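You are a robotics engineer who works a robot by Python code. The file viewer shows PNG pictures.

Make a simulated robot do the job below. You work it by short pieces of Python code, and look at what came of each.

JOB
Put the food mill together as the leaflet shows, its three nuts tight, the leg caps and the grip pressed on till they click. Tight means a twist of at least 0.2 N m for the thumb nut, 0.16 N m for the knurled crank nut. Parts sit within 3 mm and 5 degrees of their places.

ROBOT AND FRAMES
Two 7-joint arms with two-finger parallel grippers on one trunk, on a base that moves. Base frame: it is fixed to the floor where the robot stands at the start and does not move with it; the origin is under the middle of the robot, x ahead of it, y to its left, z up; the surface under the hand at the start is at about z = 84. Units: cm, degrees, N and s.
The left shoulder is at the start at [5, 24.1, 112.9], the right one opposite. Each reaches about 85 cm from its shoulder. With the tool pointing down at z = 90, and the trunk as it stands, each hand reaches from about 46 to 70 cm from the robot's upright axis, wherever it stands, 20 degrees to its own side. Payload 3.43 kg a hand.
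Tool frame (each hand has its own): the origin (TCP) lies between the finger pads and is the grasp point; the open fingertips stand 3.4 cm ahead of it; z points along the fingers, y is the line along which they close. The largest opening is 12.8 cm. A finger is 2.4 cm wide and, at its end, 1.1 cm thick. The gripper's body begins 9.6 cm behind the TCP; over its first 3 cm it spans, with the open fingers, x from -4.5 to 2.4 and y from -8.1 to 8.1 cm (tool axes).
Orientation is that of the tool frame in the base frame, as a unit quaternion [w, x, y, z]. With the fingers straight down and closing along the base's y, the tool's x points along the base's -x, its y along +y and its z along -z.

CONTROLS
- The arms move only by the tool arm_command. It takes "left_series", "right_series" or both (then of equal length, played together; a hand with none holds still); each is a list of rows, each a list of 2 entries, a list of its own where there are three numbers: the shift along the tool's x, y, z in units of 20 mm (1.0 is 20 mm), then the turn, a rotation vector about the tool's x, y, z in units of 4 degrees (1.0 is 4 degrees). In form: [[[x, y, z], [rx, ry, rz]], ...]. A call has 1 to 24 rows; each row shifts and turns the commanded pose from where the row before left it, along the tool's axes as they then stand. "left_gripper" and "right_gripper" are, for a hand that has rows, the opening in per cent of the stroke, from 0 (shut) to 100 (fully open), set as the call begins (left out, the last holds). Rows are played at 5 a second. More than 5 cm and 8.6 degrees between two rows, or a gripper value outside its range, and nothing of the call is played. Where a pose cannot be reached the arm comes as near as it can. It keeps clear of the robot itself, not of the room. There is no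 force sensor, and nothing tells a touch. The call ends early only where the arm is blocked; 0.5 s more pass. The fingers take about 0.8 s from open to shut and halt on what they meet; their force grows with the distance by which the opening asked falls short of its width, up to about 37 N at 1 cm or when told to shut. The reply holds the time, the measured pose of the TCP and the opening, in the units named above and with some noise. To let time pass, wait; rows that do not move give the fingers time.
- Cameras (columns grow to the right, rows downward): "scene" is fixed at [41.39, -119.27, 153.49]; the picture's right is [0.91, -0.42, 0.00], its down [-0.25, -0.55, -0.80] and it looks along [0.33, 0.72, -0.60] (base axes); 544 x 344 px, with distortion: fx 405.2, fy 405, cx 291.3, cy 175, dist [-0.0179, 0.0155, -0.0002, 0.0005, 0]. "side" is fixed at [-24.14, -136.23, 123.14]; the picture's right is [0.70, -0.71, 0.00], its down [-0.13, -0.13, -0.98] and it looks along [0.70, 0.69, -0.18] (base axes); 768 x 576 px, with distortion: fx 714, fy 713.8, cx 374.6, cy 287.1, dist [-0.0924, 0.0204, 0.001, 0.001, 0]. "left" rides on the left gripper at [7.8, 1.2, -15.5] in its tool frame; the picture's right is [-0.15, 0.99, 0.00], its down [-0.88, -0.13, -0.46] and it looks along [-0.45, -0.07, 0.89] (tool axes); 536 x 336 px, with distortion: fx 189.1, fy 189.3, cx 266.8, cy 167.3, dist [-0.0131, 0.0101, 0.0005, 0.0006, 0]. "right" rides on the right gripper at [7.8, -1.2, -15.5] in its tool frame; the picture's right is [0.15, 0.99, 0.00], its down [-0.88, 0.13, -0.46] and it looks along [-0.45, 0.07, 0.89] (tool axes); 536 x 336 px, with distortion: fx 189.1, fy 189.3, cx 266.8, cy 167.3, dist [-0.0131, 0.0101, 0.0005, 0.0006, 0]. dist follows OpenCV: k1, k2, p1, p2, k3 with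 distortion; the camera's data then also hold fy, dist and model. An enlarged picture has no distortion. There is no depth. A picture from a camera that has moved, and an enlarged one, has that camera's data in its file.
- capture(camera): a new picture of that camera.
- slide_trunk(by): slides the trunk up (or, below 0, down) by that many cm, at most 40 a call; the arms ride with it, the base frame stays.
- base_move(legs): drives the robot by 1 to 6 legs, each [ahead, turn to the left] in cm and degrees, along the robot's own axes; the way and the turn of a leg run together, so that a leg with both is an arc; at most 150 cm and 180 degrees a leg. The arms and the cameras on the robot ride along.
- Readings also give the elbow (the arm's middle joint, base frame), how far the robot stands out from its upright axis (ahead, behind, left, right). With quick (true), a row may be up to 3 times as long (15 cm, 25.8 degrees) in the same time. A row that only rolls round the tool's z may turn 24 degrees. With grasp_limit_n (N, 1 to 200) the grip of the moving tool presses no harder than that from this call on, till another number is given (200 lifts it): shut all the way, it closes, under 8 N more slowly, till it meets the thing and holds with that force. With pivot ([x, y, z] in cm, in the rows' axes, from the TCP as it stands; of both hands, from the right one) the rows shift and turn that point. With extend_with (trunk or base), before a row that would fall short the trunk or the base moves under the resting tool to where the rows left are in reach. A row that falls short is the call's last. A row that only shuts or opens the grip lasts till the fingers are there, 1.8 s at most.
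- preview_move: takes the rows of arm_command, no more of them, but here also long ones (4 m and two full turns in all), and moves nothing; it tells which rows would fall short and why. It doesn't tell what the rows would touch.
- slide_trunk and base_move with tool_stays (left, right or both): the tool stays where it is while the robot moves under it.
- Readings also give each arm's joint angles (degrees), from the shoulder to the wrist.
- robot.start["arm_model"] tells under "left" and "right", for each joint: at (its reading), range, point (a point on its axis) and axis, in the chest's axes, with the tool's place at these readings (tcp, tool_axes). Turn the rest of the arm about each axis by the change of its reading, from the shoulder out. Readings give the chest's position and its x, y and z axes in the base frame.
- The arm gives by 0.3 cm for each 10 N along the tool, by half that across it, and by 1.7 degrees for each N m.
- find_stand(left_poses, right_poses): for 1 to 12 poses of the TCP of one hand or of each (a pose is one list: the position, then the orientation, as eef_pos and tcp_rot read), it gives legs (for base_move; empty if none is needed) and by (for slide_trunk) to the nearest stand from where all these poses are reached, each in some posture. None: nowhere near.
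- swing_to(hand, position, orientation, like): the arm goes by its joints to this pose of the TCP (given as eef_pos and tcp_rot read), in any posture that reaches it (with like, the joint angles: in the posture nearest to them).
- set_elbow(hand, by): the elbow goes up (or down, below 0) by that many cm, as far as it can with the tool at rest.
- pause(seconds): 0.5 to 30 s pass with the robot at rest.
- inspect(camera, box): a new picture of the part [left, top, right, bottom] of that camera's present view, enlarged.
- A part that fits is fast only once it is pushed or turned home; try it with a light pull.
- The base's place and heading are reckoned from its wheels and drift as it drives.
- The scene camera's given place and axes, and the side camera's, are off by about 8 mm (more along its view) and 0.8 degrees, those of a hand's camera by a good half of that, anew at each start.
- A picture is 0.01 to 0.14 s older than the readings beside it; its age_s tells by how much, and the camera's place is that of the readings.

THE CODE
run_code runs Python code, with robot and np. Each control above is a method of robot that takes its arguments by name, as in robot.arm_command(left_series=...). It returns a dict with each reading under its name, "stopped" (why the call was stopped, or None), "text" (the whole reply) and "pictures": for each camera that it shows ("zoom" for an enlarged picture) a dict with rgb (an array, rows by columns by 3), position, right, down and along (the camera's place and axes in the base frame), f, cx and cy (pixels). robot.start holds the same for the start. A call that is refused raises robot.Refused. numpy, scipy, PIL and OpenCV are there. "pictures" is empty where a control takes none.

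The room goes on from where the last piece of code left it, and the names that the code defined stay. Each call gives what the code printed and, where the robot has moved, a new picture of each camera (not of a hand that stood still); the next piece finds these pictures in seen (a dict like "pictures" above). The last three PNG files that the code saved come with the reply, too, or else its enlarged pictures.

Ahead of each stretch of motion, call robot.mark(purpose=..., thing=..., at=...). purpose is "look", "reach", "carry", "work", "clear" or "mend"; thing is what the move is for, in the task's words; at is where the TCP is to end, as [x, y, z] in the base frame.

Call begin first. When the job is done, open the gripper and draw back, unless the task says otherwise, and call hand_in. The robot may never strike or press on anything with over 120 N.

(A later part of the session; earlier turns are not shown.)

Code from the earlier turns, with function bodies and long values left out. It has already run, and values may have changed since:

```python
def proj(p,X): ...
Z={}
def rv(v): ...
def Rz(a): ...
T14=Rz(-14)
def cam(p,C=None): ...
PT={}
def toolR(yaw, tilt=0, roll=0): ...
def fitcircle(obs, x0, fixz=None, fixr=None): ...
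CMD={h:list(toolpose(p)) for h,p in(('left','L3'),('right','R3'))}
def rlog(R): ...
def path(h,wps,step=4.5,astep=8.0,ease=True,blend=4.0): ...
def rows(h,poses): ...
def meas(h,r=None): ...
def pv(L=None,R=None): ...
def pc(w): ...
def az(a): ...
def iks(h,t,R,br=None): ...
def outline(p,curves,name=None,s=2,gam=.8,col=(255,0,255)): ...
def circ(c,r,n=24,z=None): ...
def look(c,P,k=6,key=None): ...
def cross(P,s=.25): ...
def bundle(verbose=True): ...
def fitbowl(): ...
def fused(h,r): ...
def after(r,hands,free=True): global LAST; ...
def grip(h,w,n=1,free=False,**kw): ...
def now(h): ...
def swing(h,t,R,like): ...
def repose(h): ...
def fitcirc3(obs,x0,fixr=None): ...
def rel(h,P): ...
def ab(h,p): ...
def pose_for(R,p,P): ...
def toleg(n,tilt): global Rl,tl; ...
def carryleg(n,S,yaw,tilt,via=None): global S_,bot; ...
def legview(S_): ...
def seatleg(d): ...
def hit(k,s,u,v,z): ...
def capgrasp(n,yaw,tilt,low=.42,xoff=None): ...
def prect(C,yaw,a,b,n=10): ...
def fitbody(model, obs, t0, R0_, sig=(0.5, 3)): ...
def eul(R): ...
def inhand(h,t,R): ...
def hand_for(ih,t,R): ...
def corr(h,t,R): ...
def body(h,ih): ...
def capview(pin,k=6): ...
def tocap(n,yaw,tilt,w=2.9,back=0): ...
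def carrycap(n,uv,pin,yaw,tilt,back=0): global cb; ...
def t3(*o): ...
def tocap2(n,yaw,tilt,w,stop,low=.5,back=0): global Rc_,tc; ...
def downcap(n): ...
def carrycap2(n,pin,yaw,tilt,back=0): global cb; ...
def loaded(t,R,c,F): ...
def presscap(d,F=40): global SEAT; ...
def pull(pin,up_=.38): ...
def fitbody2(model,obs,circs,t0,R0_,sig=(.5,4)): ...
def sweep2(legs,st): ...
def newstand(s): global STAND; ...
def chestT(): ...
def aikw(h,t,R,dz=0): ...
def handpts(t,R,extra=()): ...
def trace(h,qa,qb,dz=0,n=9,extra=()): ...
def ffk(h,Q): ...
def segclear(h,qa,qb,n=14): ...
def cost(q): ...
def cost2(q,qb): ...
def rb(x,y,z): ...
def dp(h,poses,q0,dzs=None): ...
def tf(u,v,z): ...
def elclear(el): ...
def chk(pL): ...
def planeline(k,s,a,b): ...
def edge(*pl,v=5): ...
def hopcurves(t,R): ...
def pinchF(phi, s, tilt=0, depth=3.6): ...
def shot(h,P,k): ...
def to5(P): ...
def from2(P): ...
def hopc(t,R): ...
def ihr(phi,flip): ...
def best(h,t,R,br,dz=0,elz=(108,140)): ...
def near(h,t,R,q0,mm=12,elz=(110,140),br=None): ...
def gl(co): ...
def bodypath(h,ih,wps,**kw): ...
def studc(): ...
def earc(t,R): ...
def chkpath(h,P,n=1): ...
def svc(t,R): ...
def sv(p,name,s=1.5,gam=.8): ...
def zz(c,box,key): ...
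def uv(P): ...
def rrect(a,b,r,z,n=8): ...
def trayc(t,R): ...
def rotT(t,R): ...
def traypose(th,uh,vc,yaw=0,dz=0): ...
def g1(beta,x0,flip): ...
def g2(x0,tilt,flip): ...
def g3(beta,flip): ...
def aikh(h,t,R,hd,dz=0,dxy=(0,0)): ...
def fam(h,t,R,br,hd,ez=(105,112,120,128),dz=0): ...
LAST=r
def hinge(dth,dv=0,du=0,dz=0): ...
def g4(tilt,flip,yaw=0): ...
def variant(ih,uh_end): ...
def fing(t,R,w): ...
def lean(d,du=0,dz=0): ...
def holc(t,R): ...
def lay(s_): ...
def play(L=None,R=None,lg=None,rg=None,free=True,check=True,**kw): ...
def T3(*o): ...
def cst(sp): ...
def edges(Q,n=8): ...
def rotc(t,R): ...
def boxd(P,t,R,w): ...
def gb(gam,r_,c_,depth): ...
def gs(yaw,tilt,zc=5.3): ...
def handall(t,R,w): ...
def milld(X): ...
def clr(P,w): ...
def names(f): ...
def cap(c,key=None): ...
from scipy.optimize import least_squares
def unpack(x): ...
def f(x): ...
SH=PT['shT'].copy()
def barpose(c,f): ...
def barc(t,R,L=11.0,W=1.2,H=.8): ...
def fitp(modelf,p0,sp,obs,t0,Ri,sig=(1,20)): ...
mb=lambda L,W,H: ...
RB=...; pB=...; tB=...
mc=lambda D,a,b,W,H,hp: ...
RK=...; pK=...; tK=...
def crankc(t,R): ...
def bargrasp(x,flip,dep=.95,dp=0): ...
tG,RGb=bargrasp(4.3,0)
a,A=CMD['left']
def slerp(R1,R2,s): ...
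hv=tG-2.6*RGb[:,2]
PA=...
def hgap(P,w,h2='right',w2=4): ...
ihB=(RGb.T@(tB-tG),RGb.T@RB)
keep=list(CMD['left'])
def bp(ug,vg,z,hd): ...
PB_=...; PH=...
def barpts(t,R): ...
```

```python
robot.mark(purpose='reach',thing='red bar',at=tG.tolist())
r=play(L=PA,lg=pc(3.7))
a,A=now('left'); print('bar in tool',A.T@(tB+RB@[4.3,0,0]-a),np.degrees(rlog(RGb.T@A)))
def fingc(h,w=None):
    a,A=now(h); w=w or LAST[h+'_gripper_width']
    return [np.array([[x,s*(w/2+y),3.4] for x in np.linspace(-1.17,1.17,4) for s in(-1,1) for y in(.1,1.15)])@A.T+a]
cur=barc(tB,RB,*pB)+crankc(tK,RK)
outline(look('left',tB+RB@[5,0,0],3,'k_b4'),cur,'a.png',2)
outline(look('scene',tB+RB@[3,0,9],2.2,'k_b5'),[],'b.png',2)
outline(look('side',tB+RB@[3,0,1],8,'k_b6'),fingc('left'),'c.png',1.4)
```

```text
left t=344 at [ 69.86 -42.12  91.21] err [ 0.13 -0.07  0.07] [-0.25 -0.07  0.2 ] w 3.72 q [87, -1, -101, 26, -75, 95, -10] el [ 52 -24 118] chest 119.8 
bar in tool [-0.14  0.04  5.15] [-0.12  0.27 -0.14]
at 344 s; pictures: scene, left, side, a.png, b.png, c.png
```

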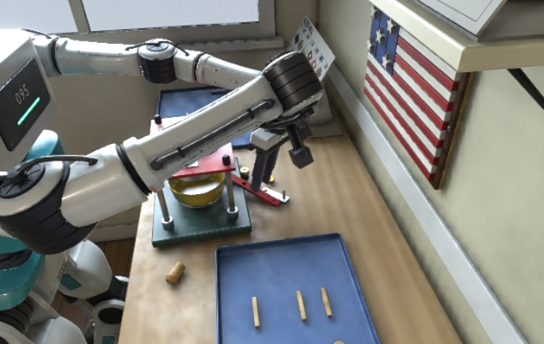

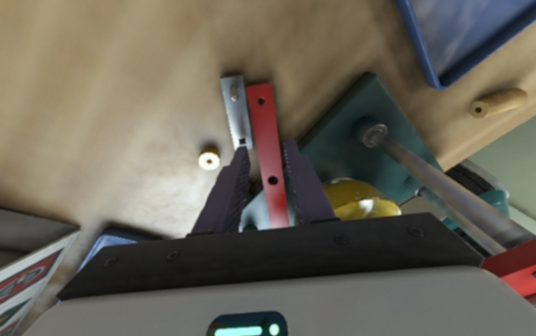

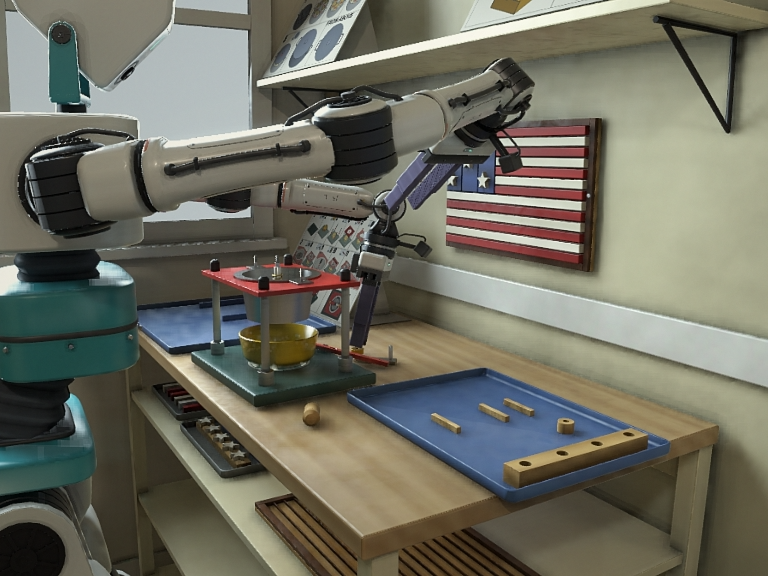

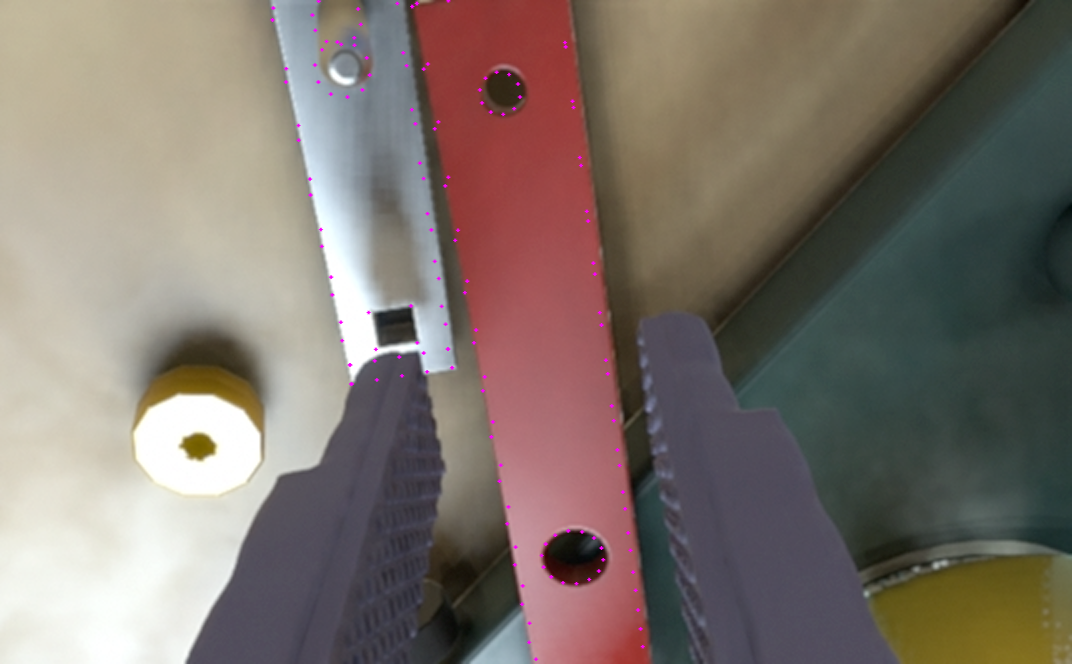

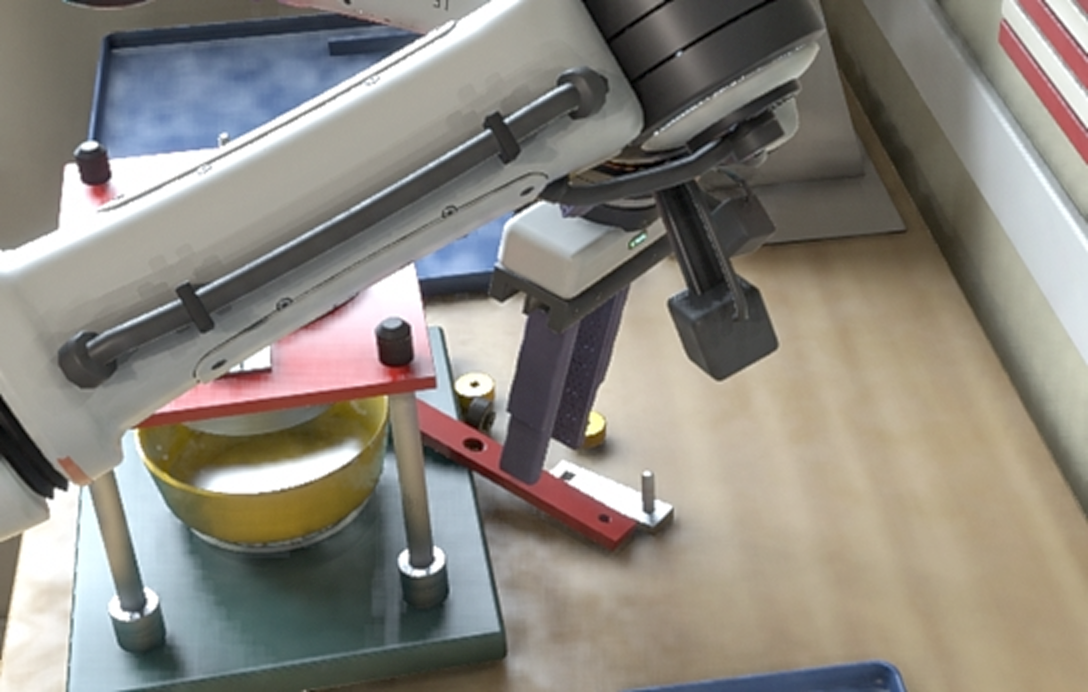

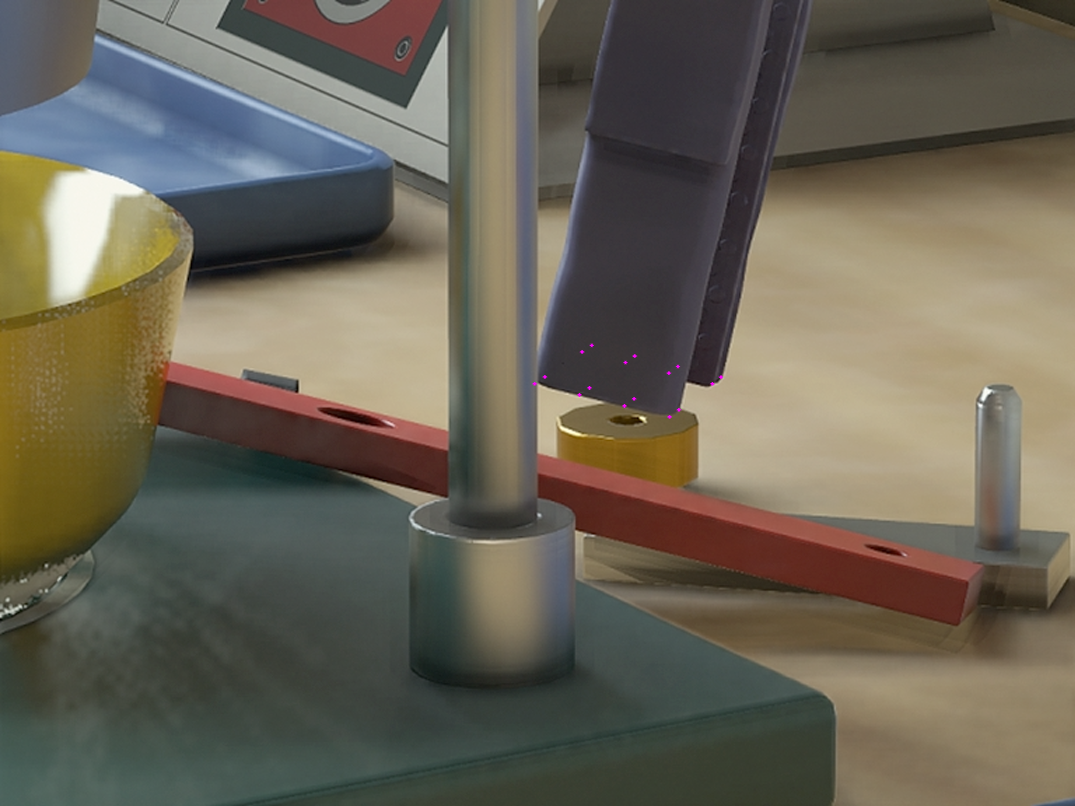

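```python
t,R=corr('left',tG+RB[:,1]*-.03,RGb)
r=play(L=path('left',[(t,R,1.3)]),free=False)
r=grip('left',0,grasp_limit_n=200)
a,A=now('left'); print('bar in tool',A.T@(tB+RB@[4.3,0,0]-a),np.degrees(rlog(RGb.T@A)))
outline(look('left',tB+RB@[4.7,0,0],2.5,'k_b7'),cur,'a.png',2)
outline(look('scene',tB+RB@[4,0,1],6,'k_b8'),cur,'b.png',2)
outline(look('side',tB+RB@[4,0,1],8,'k_b9'),fingc('left')+cur,'c.png',1.4)
```

```text
left t=345 at [ 68.96 -41.97  88.64] err [-0.06 -0.14  0.05] [ 0.16 -0.36 -0.15] w 3.72 q [85, 1, -102, 32, -76, 92, -7] el [ 53 -23 117] chest 119.8 
left t=346 at [ 68.98 -41.94  88.61] err [-0.04 -0.11  0.03] [ 0.43  0.09 -0.15] w 2.56 q [85, 0, -102, 30, -76, 93, -8] el [ 53 -24 116] chest 119.8 
bar in tool [ 0.04 -0.15  2.41] [ 0.28 -0.58  0.14]
at 346 s; pictures: scene, left, side, a.png, b.png, c.png
```

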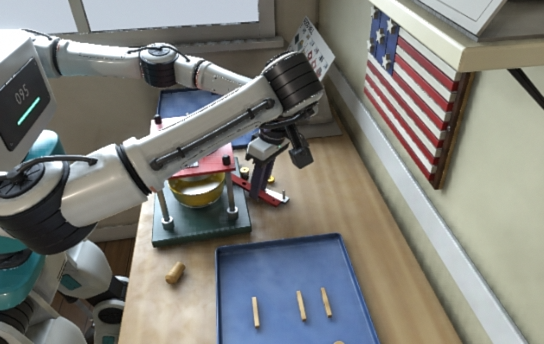

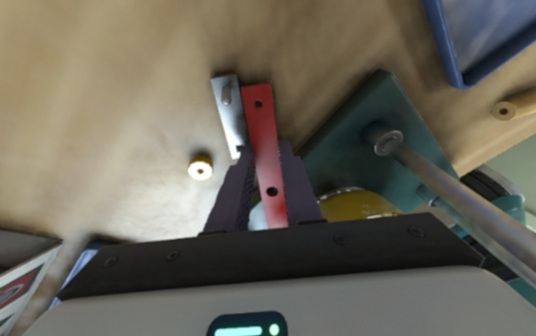

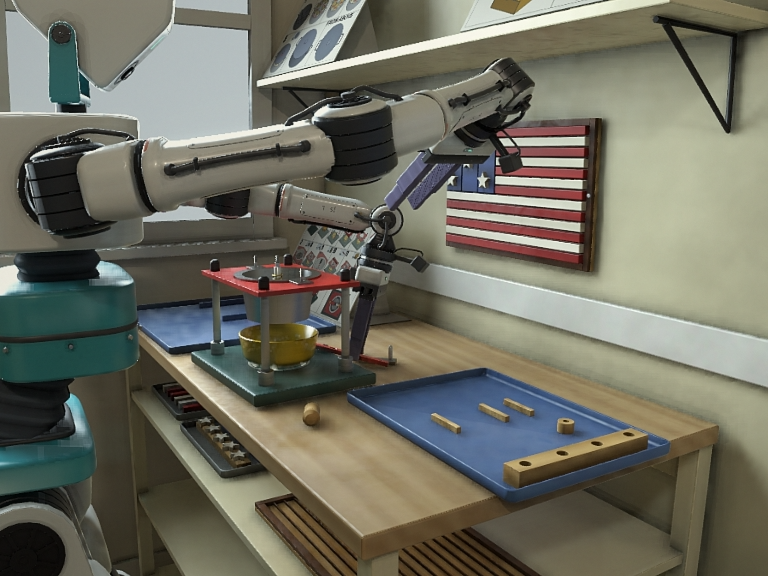

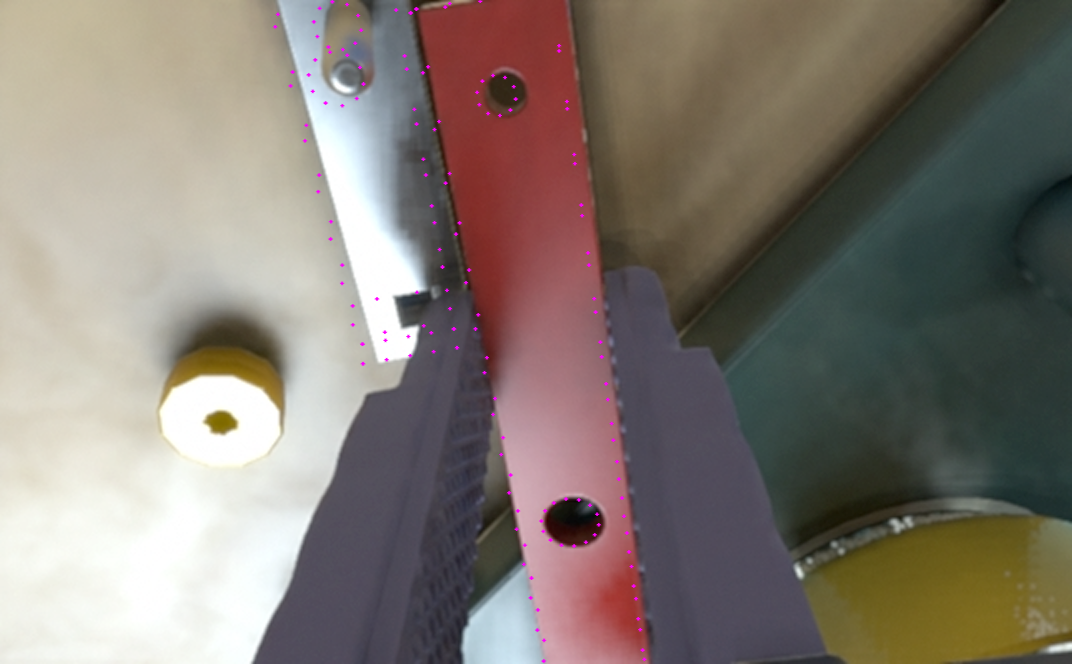

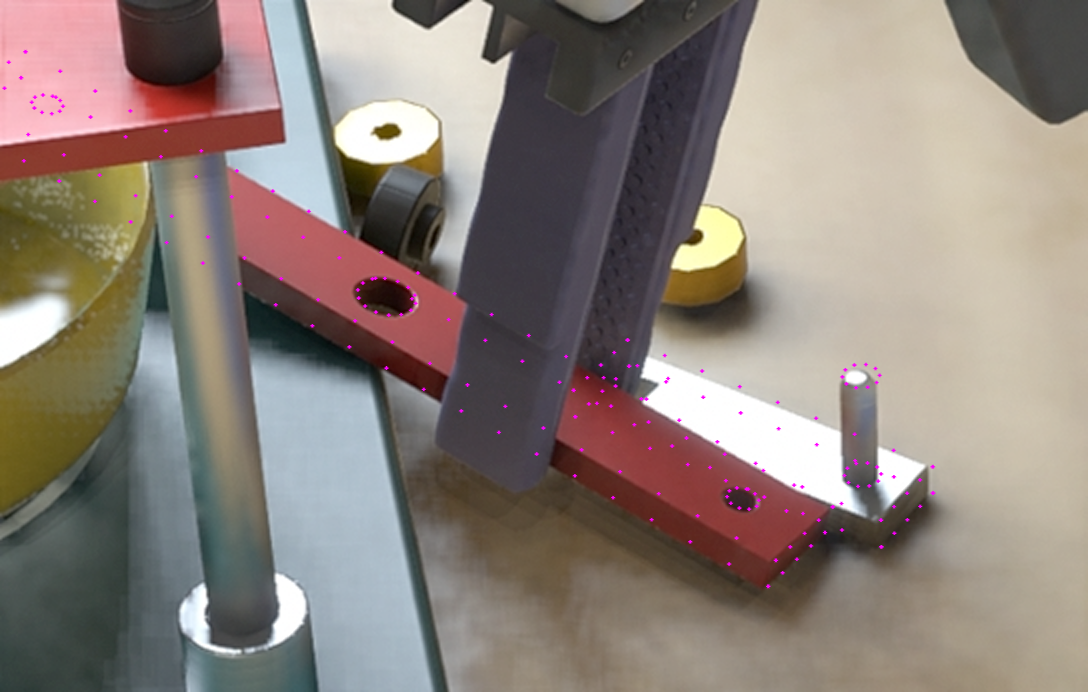

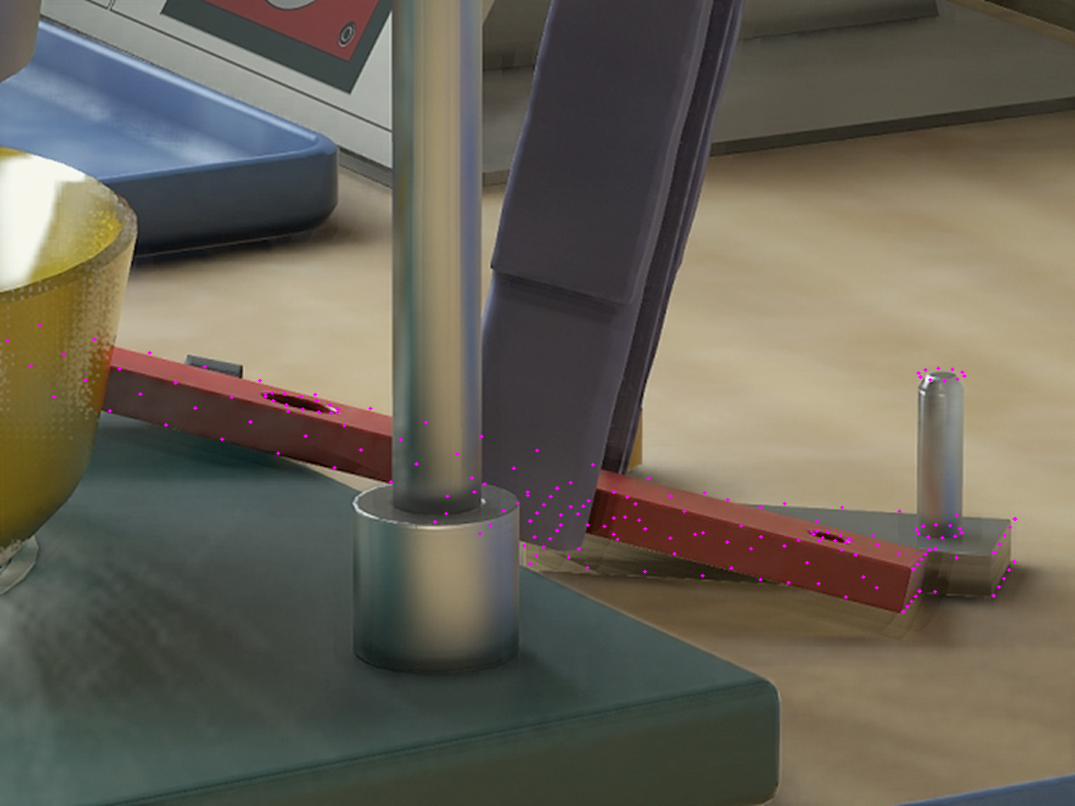

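```python
ihB=inhand('left',tB+RB[:,1]*-.08,RB)
ihB=(np.array([ihB[0][0],0,ihB[0][2]]),ihB[1])
b0,B0=CMD['left'][0]+CMD['left'][1]@ihB[0],CMD['left'][1]@ihB[1]
PH,PB_=bodypath('left',ihB,[(b0+tf(.5,-.1,1.0),B0,1.0),bp(79.5,-24.4,90.5,-44)+(1.6,)],astep=5)
clr(PH,2.5); print('bar gap',[milld(barpts(*p)).min().round(1) for p in PB_])
robot.mark(purpose='carry',thing='red bar',at=[53.5,-40.5,105.3])
r=play(L=PH)
tb,Rb=body('left',ihB)
outline(look('left',tb+Rb@[4.7,0,0],2.3,'k_c1'),barc(tb,Rb,11,1.3,.74),'a.png',2)
outline(look('scene',tb+Rb@[2,0,0],5,'k_c2'),barc(tb,Rb,11,1.3,.74),'b.png',2)
outline(look('side',tb+Rb@[2,0,0],6,'k_c3'),barc(tb,Rb,11,1.3,.74),'c.png',1.4)
```

```text
mill gap [0.8, 0.4, 0.0, 0.0, 0.1] low 85.1
bar gap [0.6, 1.3, 1.2, 1.1, 1.2]
left t=348 at [ 71.18 -42.93  92.95] err [-0.03 -0.01  0.04] [ 0.14  0.   -0.36] w 2.52 q [93, 10, -105, 53, -79, 81, 1] el [ 54 -19 121] chest 119.78
at 348 s; pictures: scene, left, side, a.png, b.png, c.png
```

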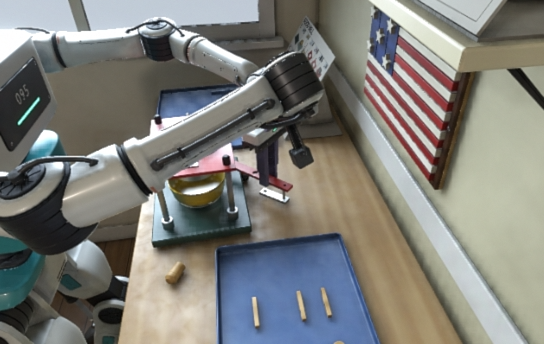

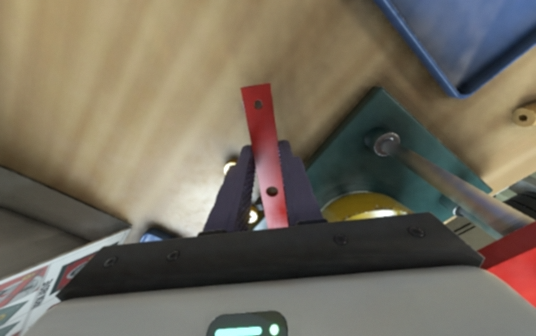

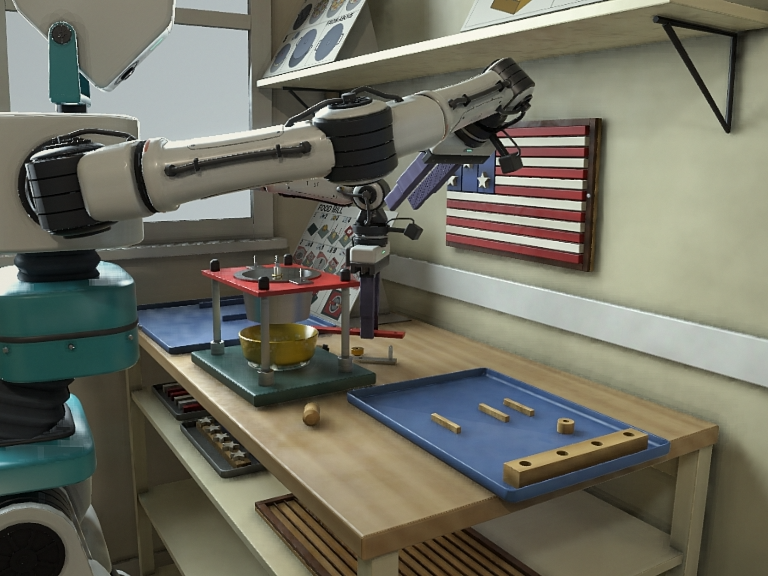

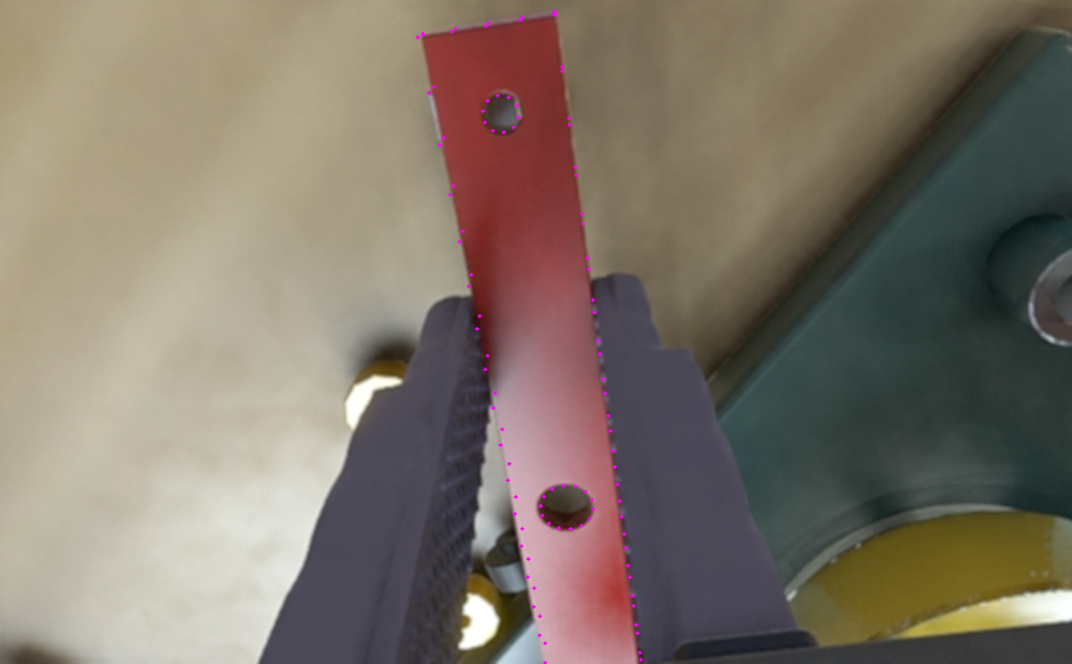

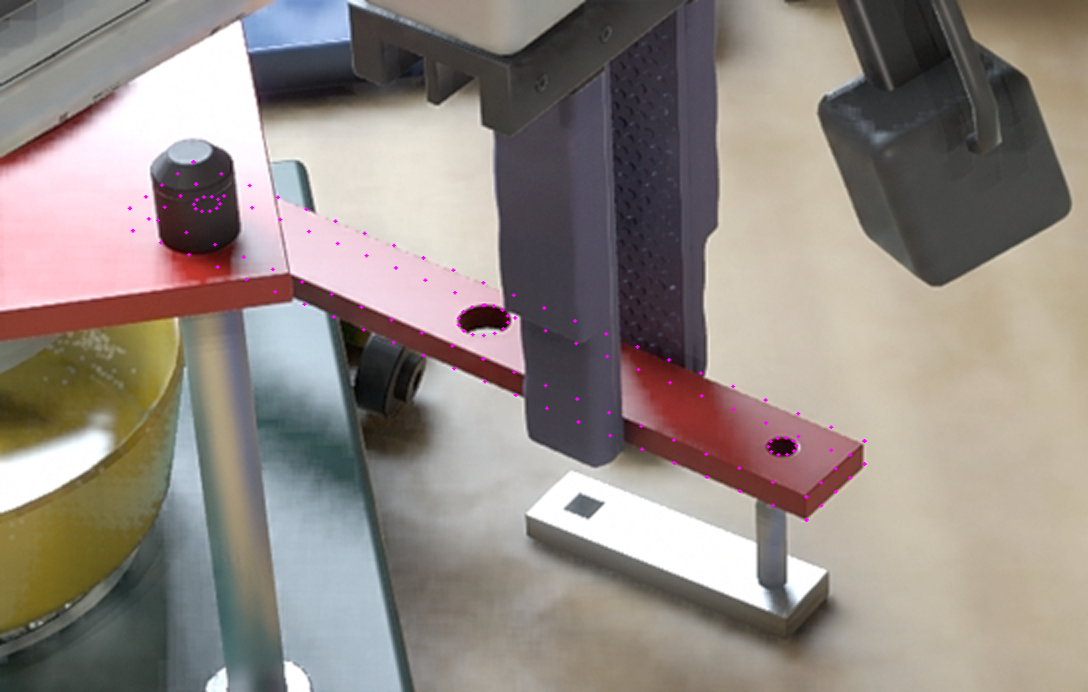

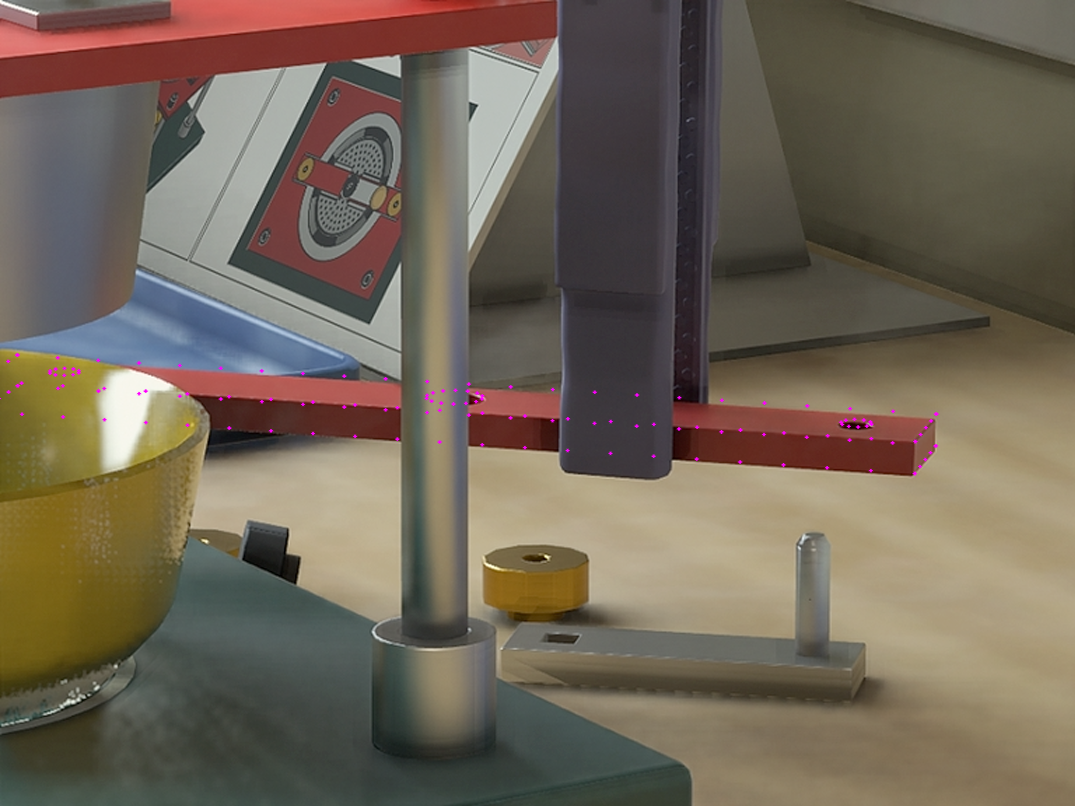

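```python
sL,sR=PT['sL'],PT['sR']; MID=(sL+sR)/2; xb=sR-sL; xb[2]=0; print('stud span',np.linalg.norm(xb),uv(MID),uv(SH)); xb/=np.linalg.norm(xb)
RBf=np.c_[xb,np.cross([0,0,1.],xb),[0,0,1.]]
PH,PB_=bodypath('left',ihB,[bp(80,-24.2,95.5,-50),bp(78.5,-23.5,99,-80),bp(77.5,-24,108.8,-84),(np.r_[MID[:2],109.0],RBf),(np.r_[MID[:2],106.95],RBf,1.5)],step=4,astep=7,blend=3)
clr(PH,2.5); print('bar gap',[milld(barpts(*p)).min().round(1) for p in PB_]); print(hgap(PH,2.5))
assert min(milld(barpts(*p)).min() for p in PB_)>.7
r=play(L=PH)
tb,Rb=body('left',ihB); print(tb-MID,np.degrees(rlog(Rb@RBf.T)))
def tips(): return [circ(sL,.3,10),circ(sR,.3,10),circ(SH,.3,10)]
def holes(t,R): return [t+circ([x,0,0],r_,12,z)@R.T for x,r_ in((0,.7),(9.38,.38),(-9.38,.38)) for z in(0,)]
outline(look('left',tb+Rb@[4.7,0,0],2.3,'k_c4'),barc(tb,Rb,11,1.3,.74)+tips(),'a.png',2)
outline(look('right',tb,4,'k_c5'),barc(tb,Rb,11,1.3,.74)+tips(),'b.png',2)
outline(look('side',tb-[0,0,1],6,'k_c6'),barc(tb,Rb,11,1.3,.74)+tips(),'c.png',1.4)
```

```text
stud span 18.764193595472474 [[ 61.57 -22.07 104.76]] [[ 61.61 -22.09 105.85]]
mill gap [2.3, 5.1, 5.7, 5.4, 5.0, 4.6, 4.3, 5.6, 5.4, 5.5, 5.2, 4.9, 4.2, 3.5] low 91.6
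bar gap [1.2, 1.2, 1.4, 2.6, 4.1, 4.4, 4.4, 5.4, 3.9, 3.8, 3.9, 3.4, 2.2, 1.6]
[9.0, 7.6, 6.5, 5.8, 5.2, 5.4, 6.9, 9.5, 10.1, 10.2, 10.5, 11.6, 11.0, 10.6]
left t=351 at [ 53.35 -40.5  109.3 ] err [-0.13 -0.01 -0.07] [ 0.17 -0.19  0.37] w 2.52 q [112, 24, -93, 99, -70, 93, -9] el [ 53 -11 131] chest 119.94 
[-0.15  0.01  2.14] [ 0.17 -0.19  0.37]
at 351 s; pictures: scene, left, side, a.png, b.png, c.png
```

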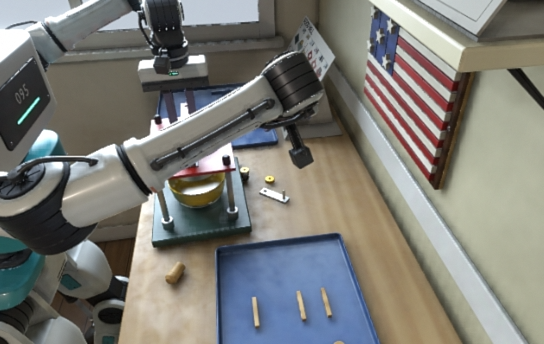

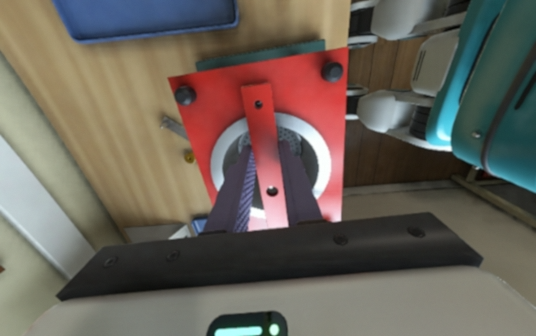

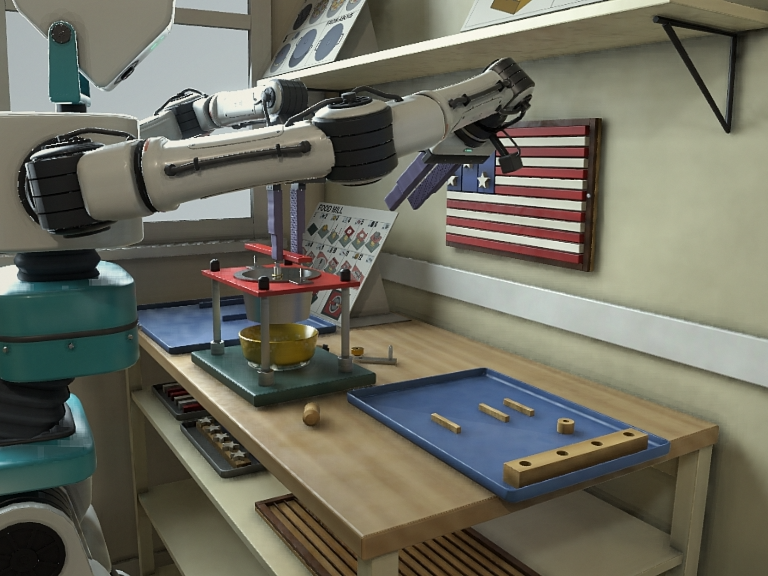

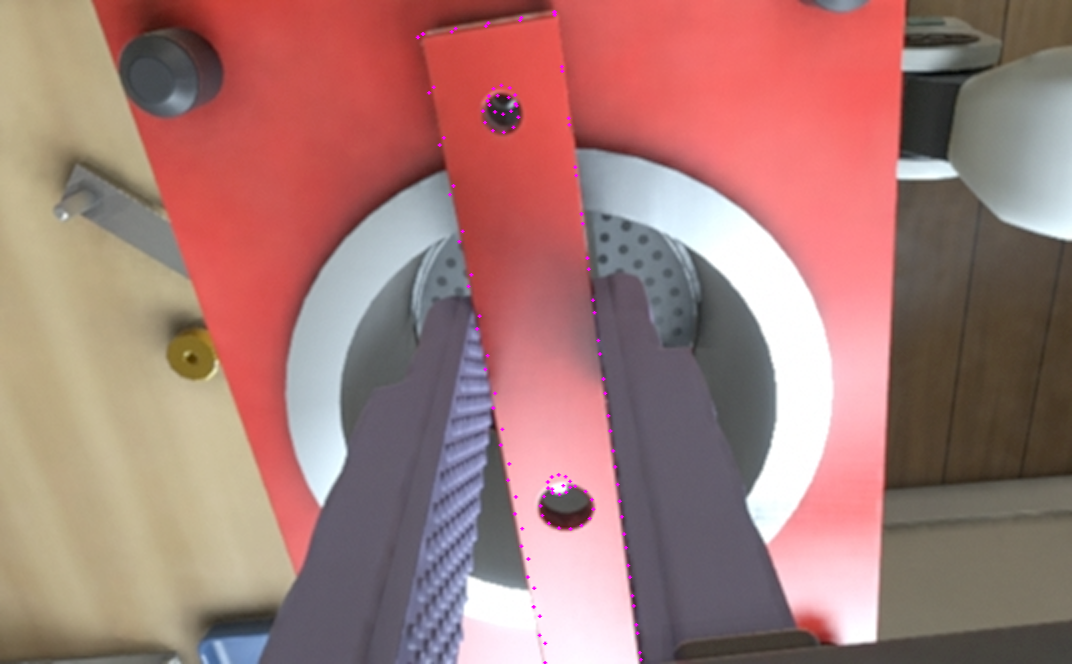

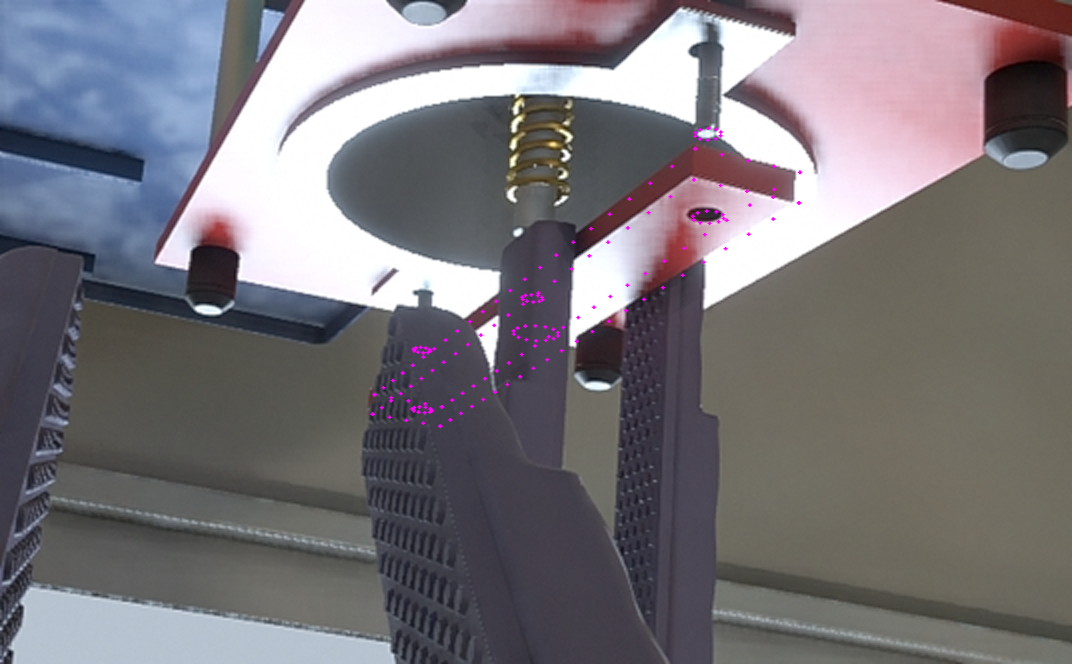

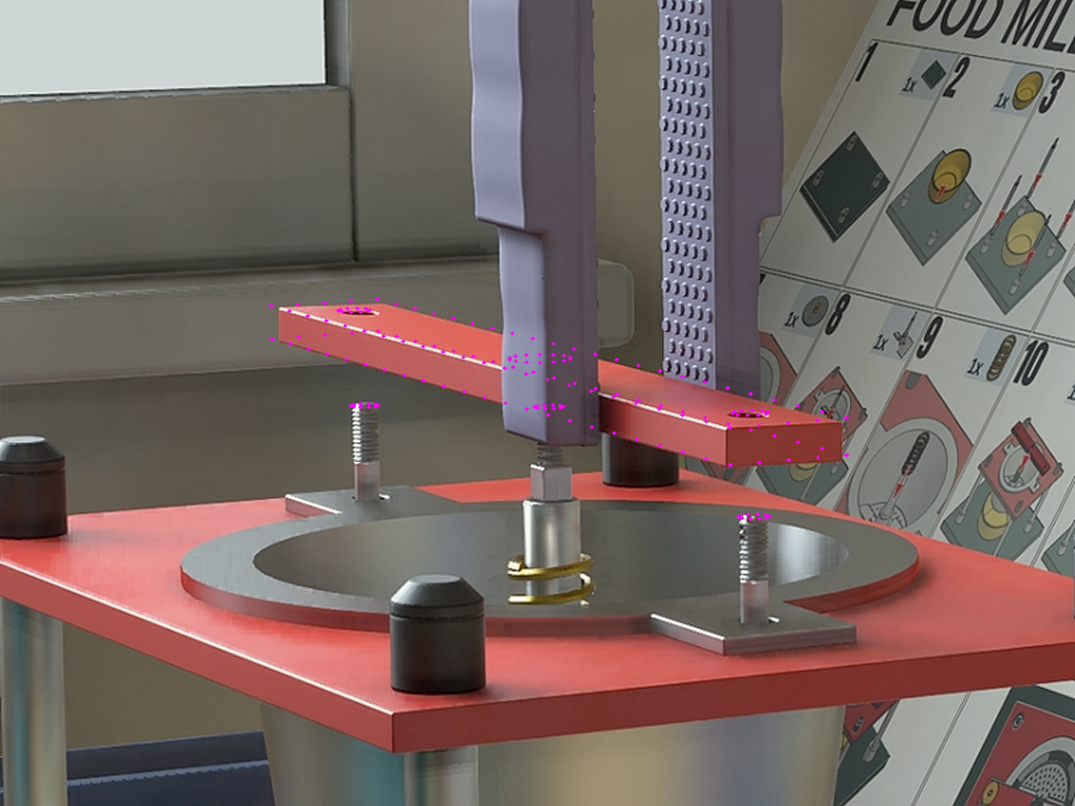

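```python
pa=look('side',(sL+sR)/2+[0,0,1],10,'k_c7'); sv(pa,'a.png',1.8)
pb=look('right',sR+[0,0,1],6,'k_c8'); sv(pb,'b.png',2)
pc_=look('left',tb+Rb@[4.7,0,0],2.6,'k_c9'); sv(pc_,'c.png',2.4)
print(pa['rgb'].shape)
```

```text
(576, 768, 3)
at 351 s; pictures: a.png, b.png, c.png
```

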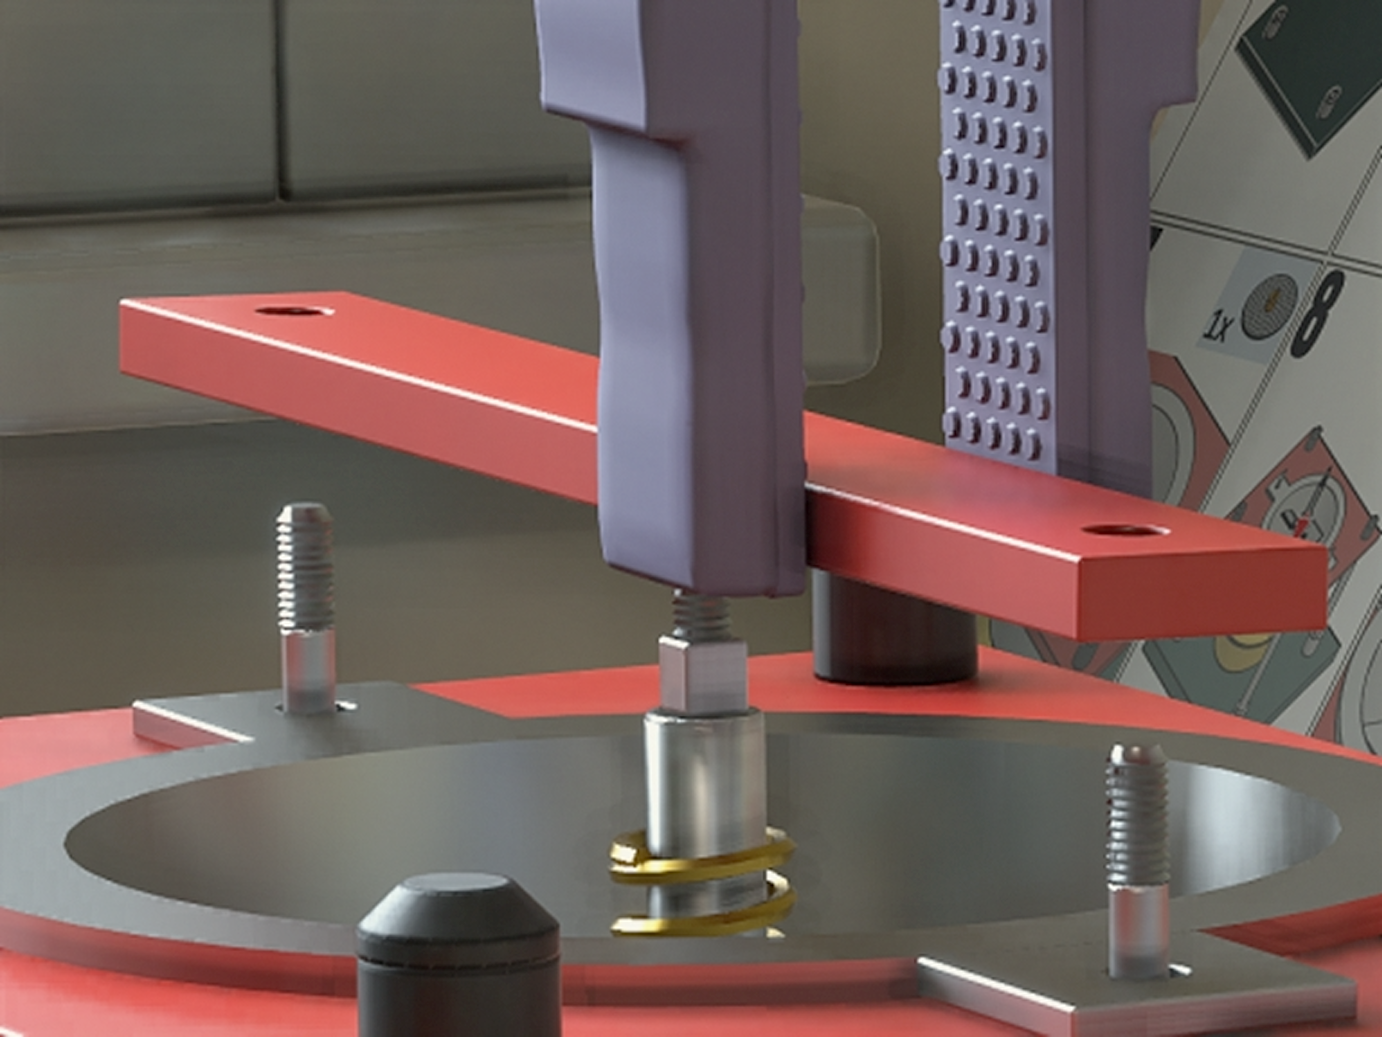

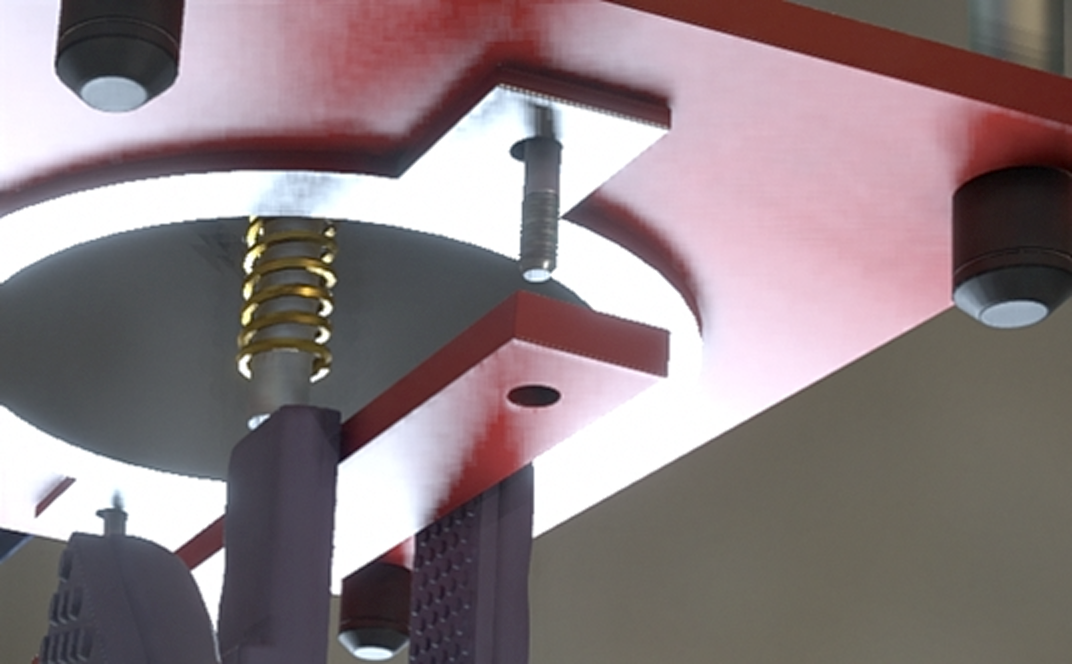

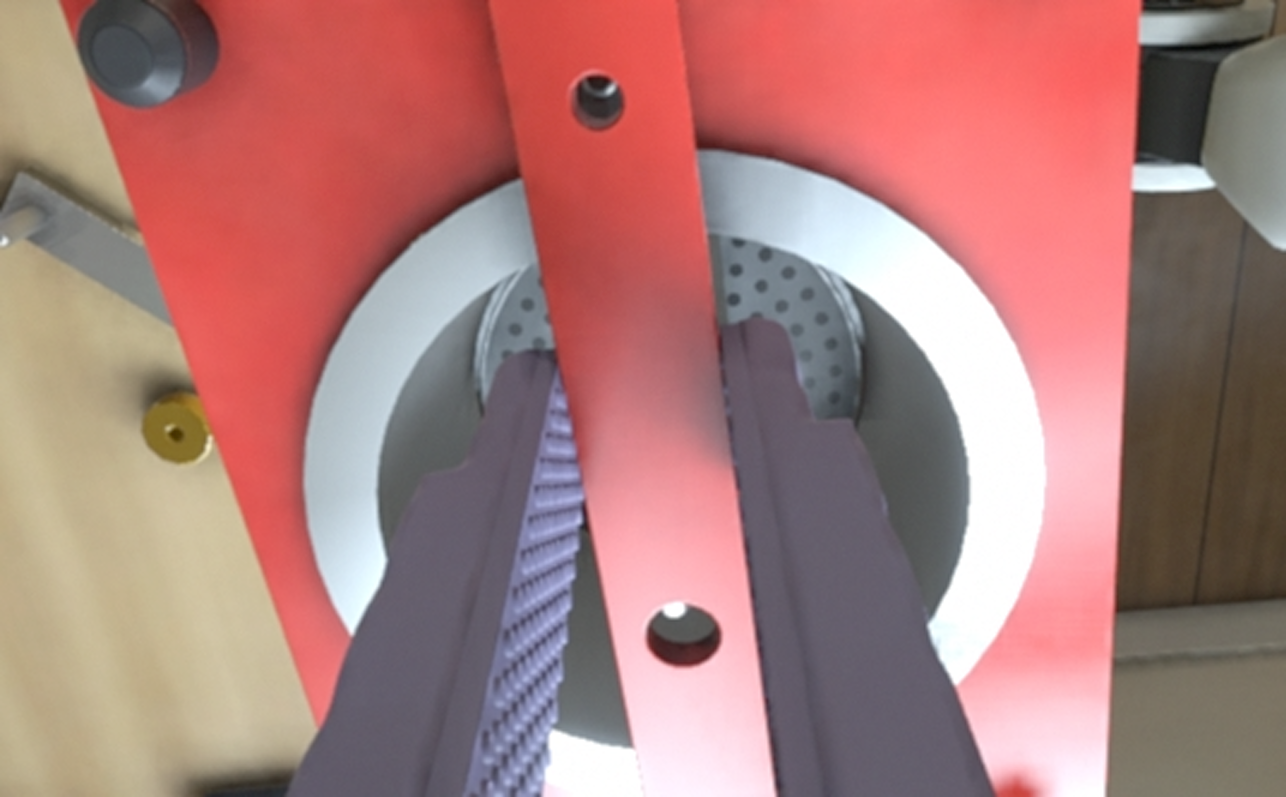

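```python
def px(k,s,X): return (proj(cam(k),X)[0]+.5)*s-.5
def relfit(items,t0,Ri,sig=(.3,1.0)):
    """items: (key,s,model point,observed px, ref world point or None, ref px)"""
    it=[(cam(k),s,np.array(m,float),np.array(o,float)-(np.array(ro,float)-px(k,s,X) if X is not None else 0)) for k,s,m,o,X,ro in items]
    def f(x):
        R=rv(x[3:])@Ri; t=t0+x[:3]
        return np.concatenate([((proj(c,t+R@m)[0]+.5)*s-.5-o)/2. for c,s,m,o in it]+[x[:3]/sig[0],x[3:]/np.radians(sig[1])])
    q=least_squares(f,np.zeros(6)); print('res px',(2*q.fun[:-6]).round(1)); return t0+q.x[:3],rv(q.x[3:])@Ri
for k,s,X,o in(('k_c7',1.8,sL,(304,506)),('k_c7',1.8,sR,(1137,748)),('k_c8',2,sR,(537,274)),('k_c9',2.4,sR,(599,82)),('k_c9',2.4,SH,(674,607))): print(k,np.array(o)-px(k,s,X))
t1,R1=relfit([('k_c7',1.8,[-9.38,0,0],(294,311),sL,(304,506)),('k_c7',1.8,[9.38,0,0],(1126,530),sR,(1137,748)),('k_c8',2,[9.38,0,0],(534,396),sR,(537,274)),('k_c9',2.4,[9.38,0,0],(598,99.5),None,None),('k_c9',2.4,[0,0,0],(683,633.5),None,None)],tb,Rb)
print('offset in bar axes',RBf.T@(t1-MID),np.degrees(RBf.T@rlog(R1@RBf.T)),'model',RBf.T@(tb-MID))
print('ends',RBf.T@(t1+R1@[9.38,0,0]-sR),RBf.T@(t1+R1@[-9.38,0,0]-sL))
```

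```text
k_c7 [ 1.76 -2.56]
k_c7 [-0.05  1.02]
k_c8 [-1.29 -0.51]
k_c9 [ 2.5  -1.05]
k_c9 [0.53 2.24]
res px [-0.6 -0.1  0.4  0.4  4.2  0.4 -2.1  2.7 -1.7 -0.2]
offset in bar axes [ 0.04 -0.1   2.07] [ 0.15  0.04 -0.05] model [ 0.03 -0.15  2.14]
ends [ 0.03 -0.11  2.06] [ 0.04 -0.09  2.07]
at 351 s; pictures: none, as the robot has not moved
```

```python
ihB=inhand('left',t1,R1)
def bmove(d,rot=(0,0,0),step=.8):
    """shift (bar axes) and turn the commanded bar pose"""
    b0,B0=CMD['left'][0]+CMD['left'][1]@ihB[0],CMD['left'][1]@ihB[1]
    PH,_=bodypath('left',ihB,[(b0+RBf@np.array(d,float),rv(RBf@np.radians(rot))@B0,step)])
    return play(L=PH,free=False)
r=bmove([-.02,.08,-1.15])
tb,Rb=body('left',ihB); print(RBf.T@(tb-MID),np.degrees(RBf.T@rlog(Rb@RBf.T)))
sv(look('side',(sL+sR)/2+[0,0,.5],10,'k_d1'),'a.png',1.8)
sv(look('right',sR+[0,0,.5],6,'k_d2'),'b.png',2)
sv(look('left',tb+Rb@[4.7,0,0],2.6,'k_d3'),'c.png',2.4)
```

```text
left t=352 at [ 53.48 -40.48 108.14] err [-0.03  0.02 -0.05] [ 0.09 -0.12  0.14] w 2.52 q [111, 24, -93, 100, -71, 92, -8] el [ 53 -11 130] chest 119.94 
[-0.02  0.03  0.91] [ 0.16  0.03 -0.14]
at 352 s; pictures: scene, left, side, a.png, b.png, c.png
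```

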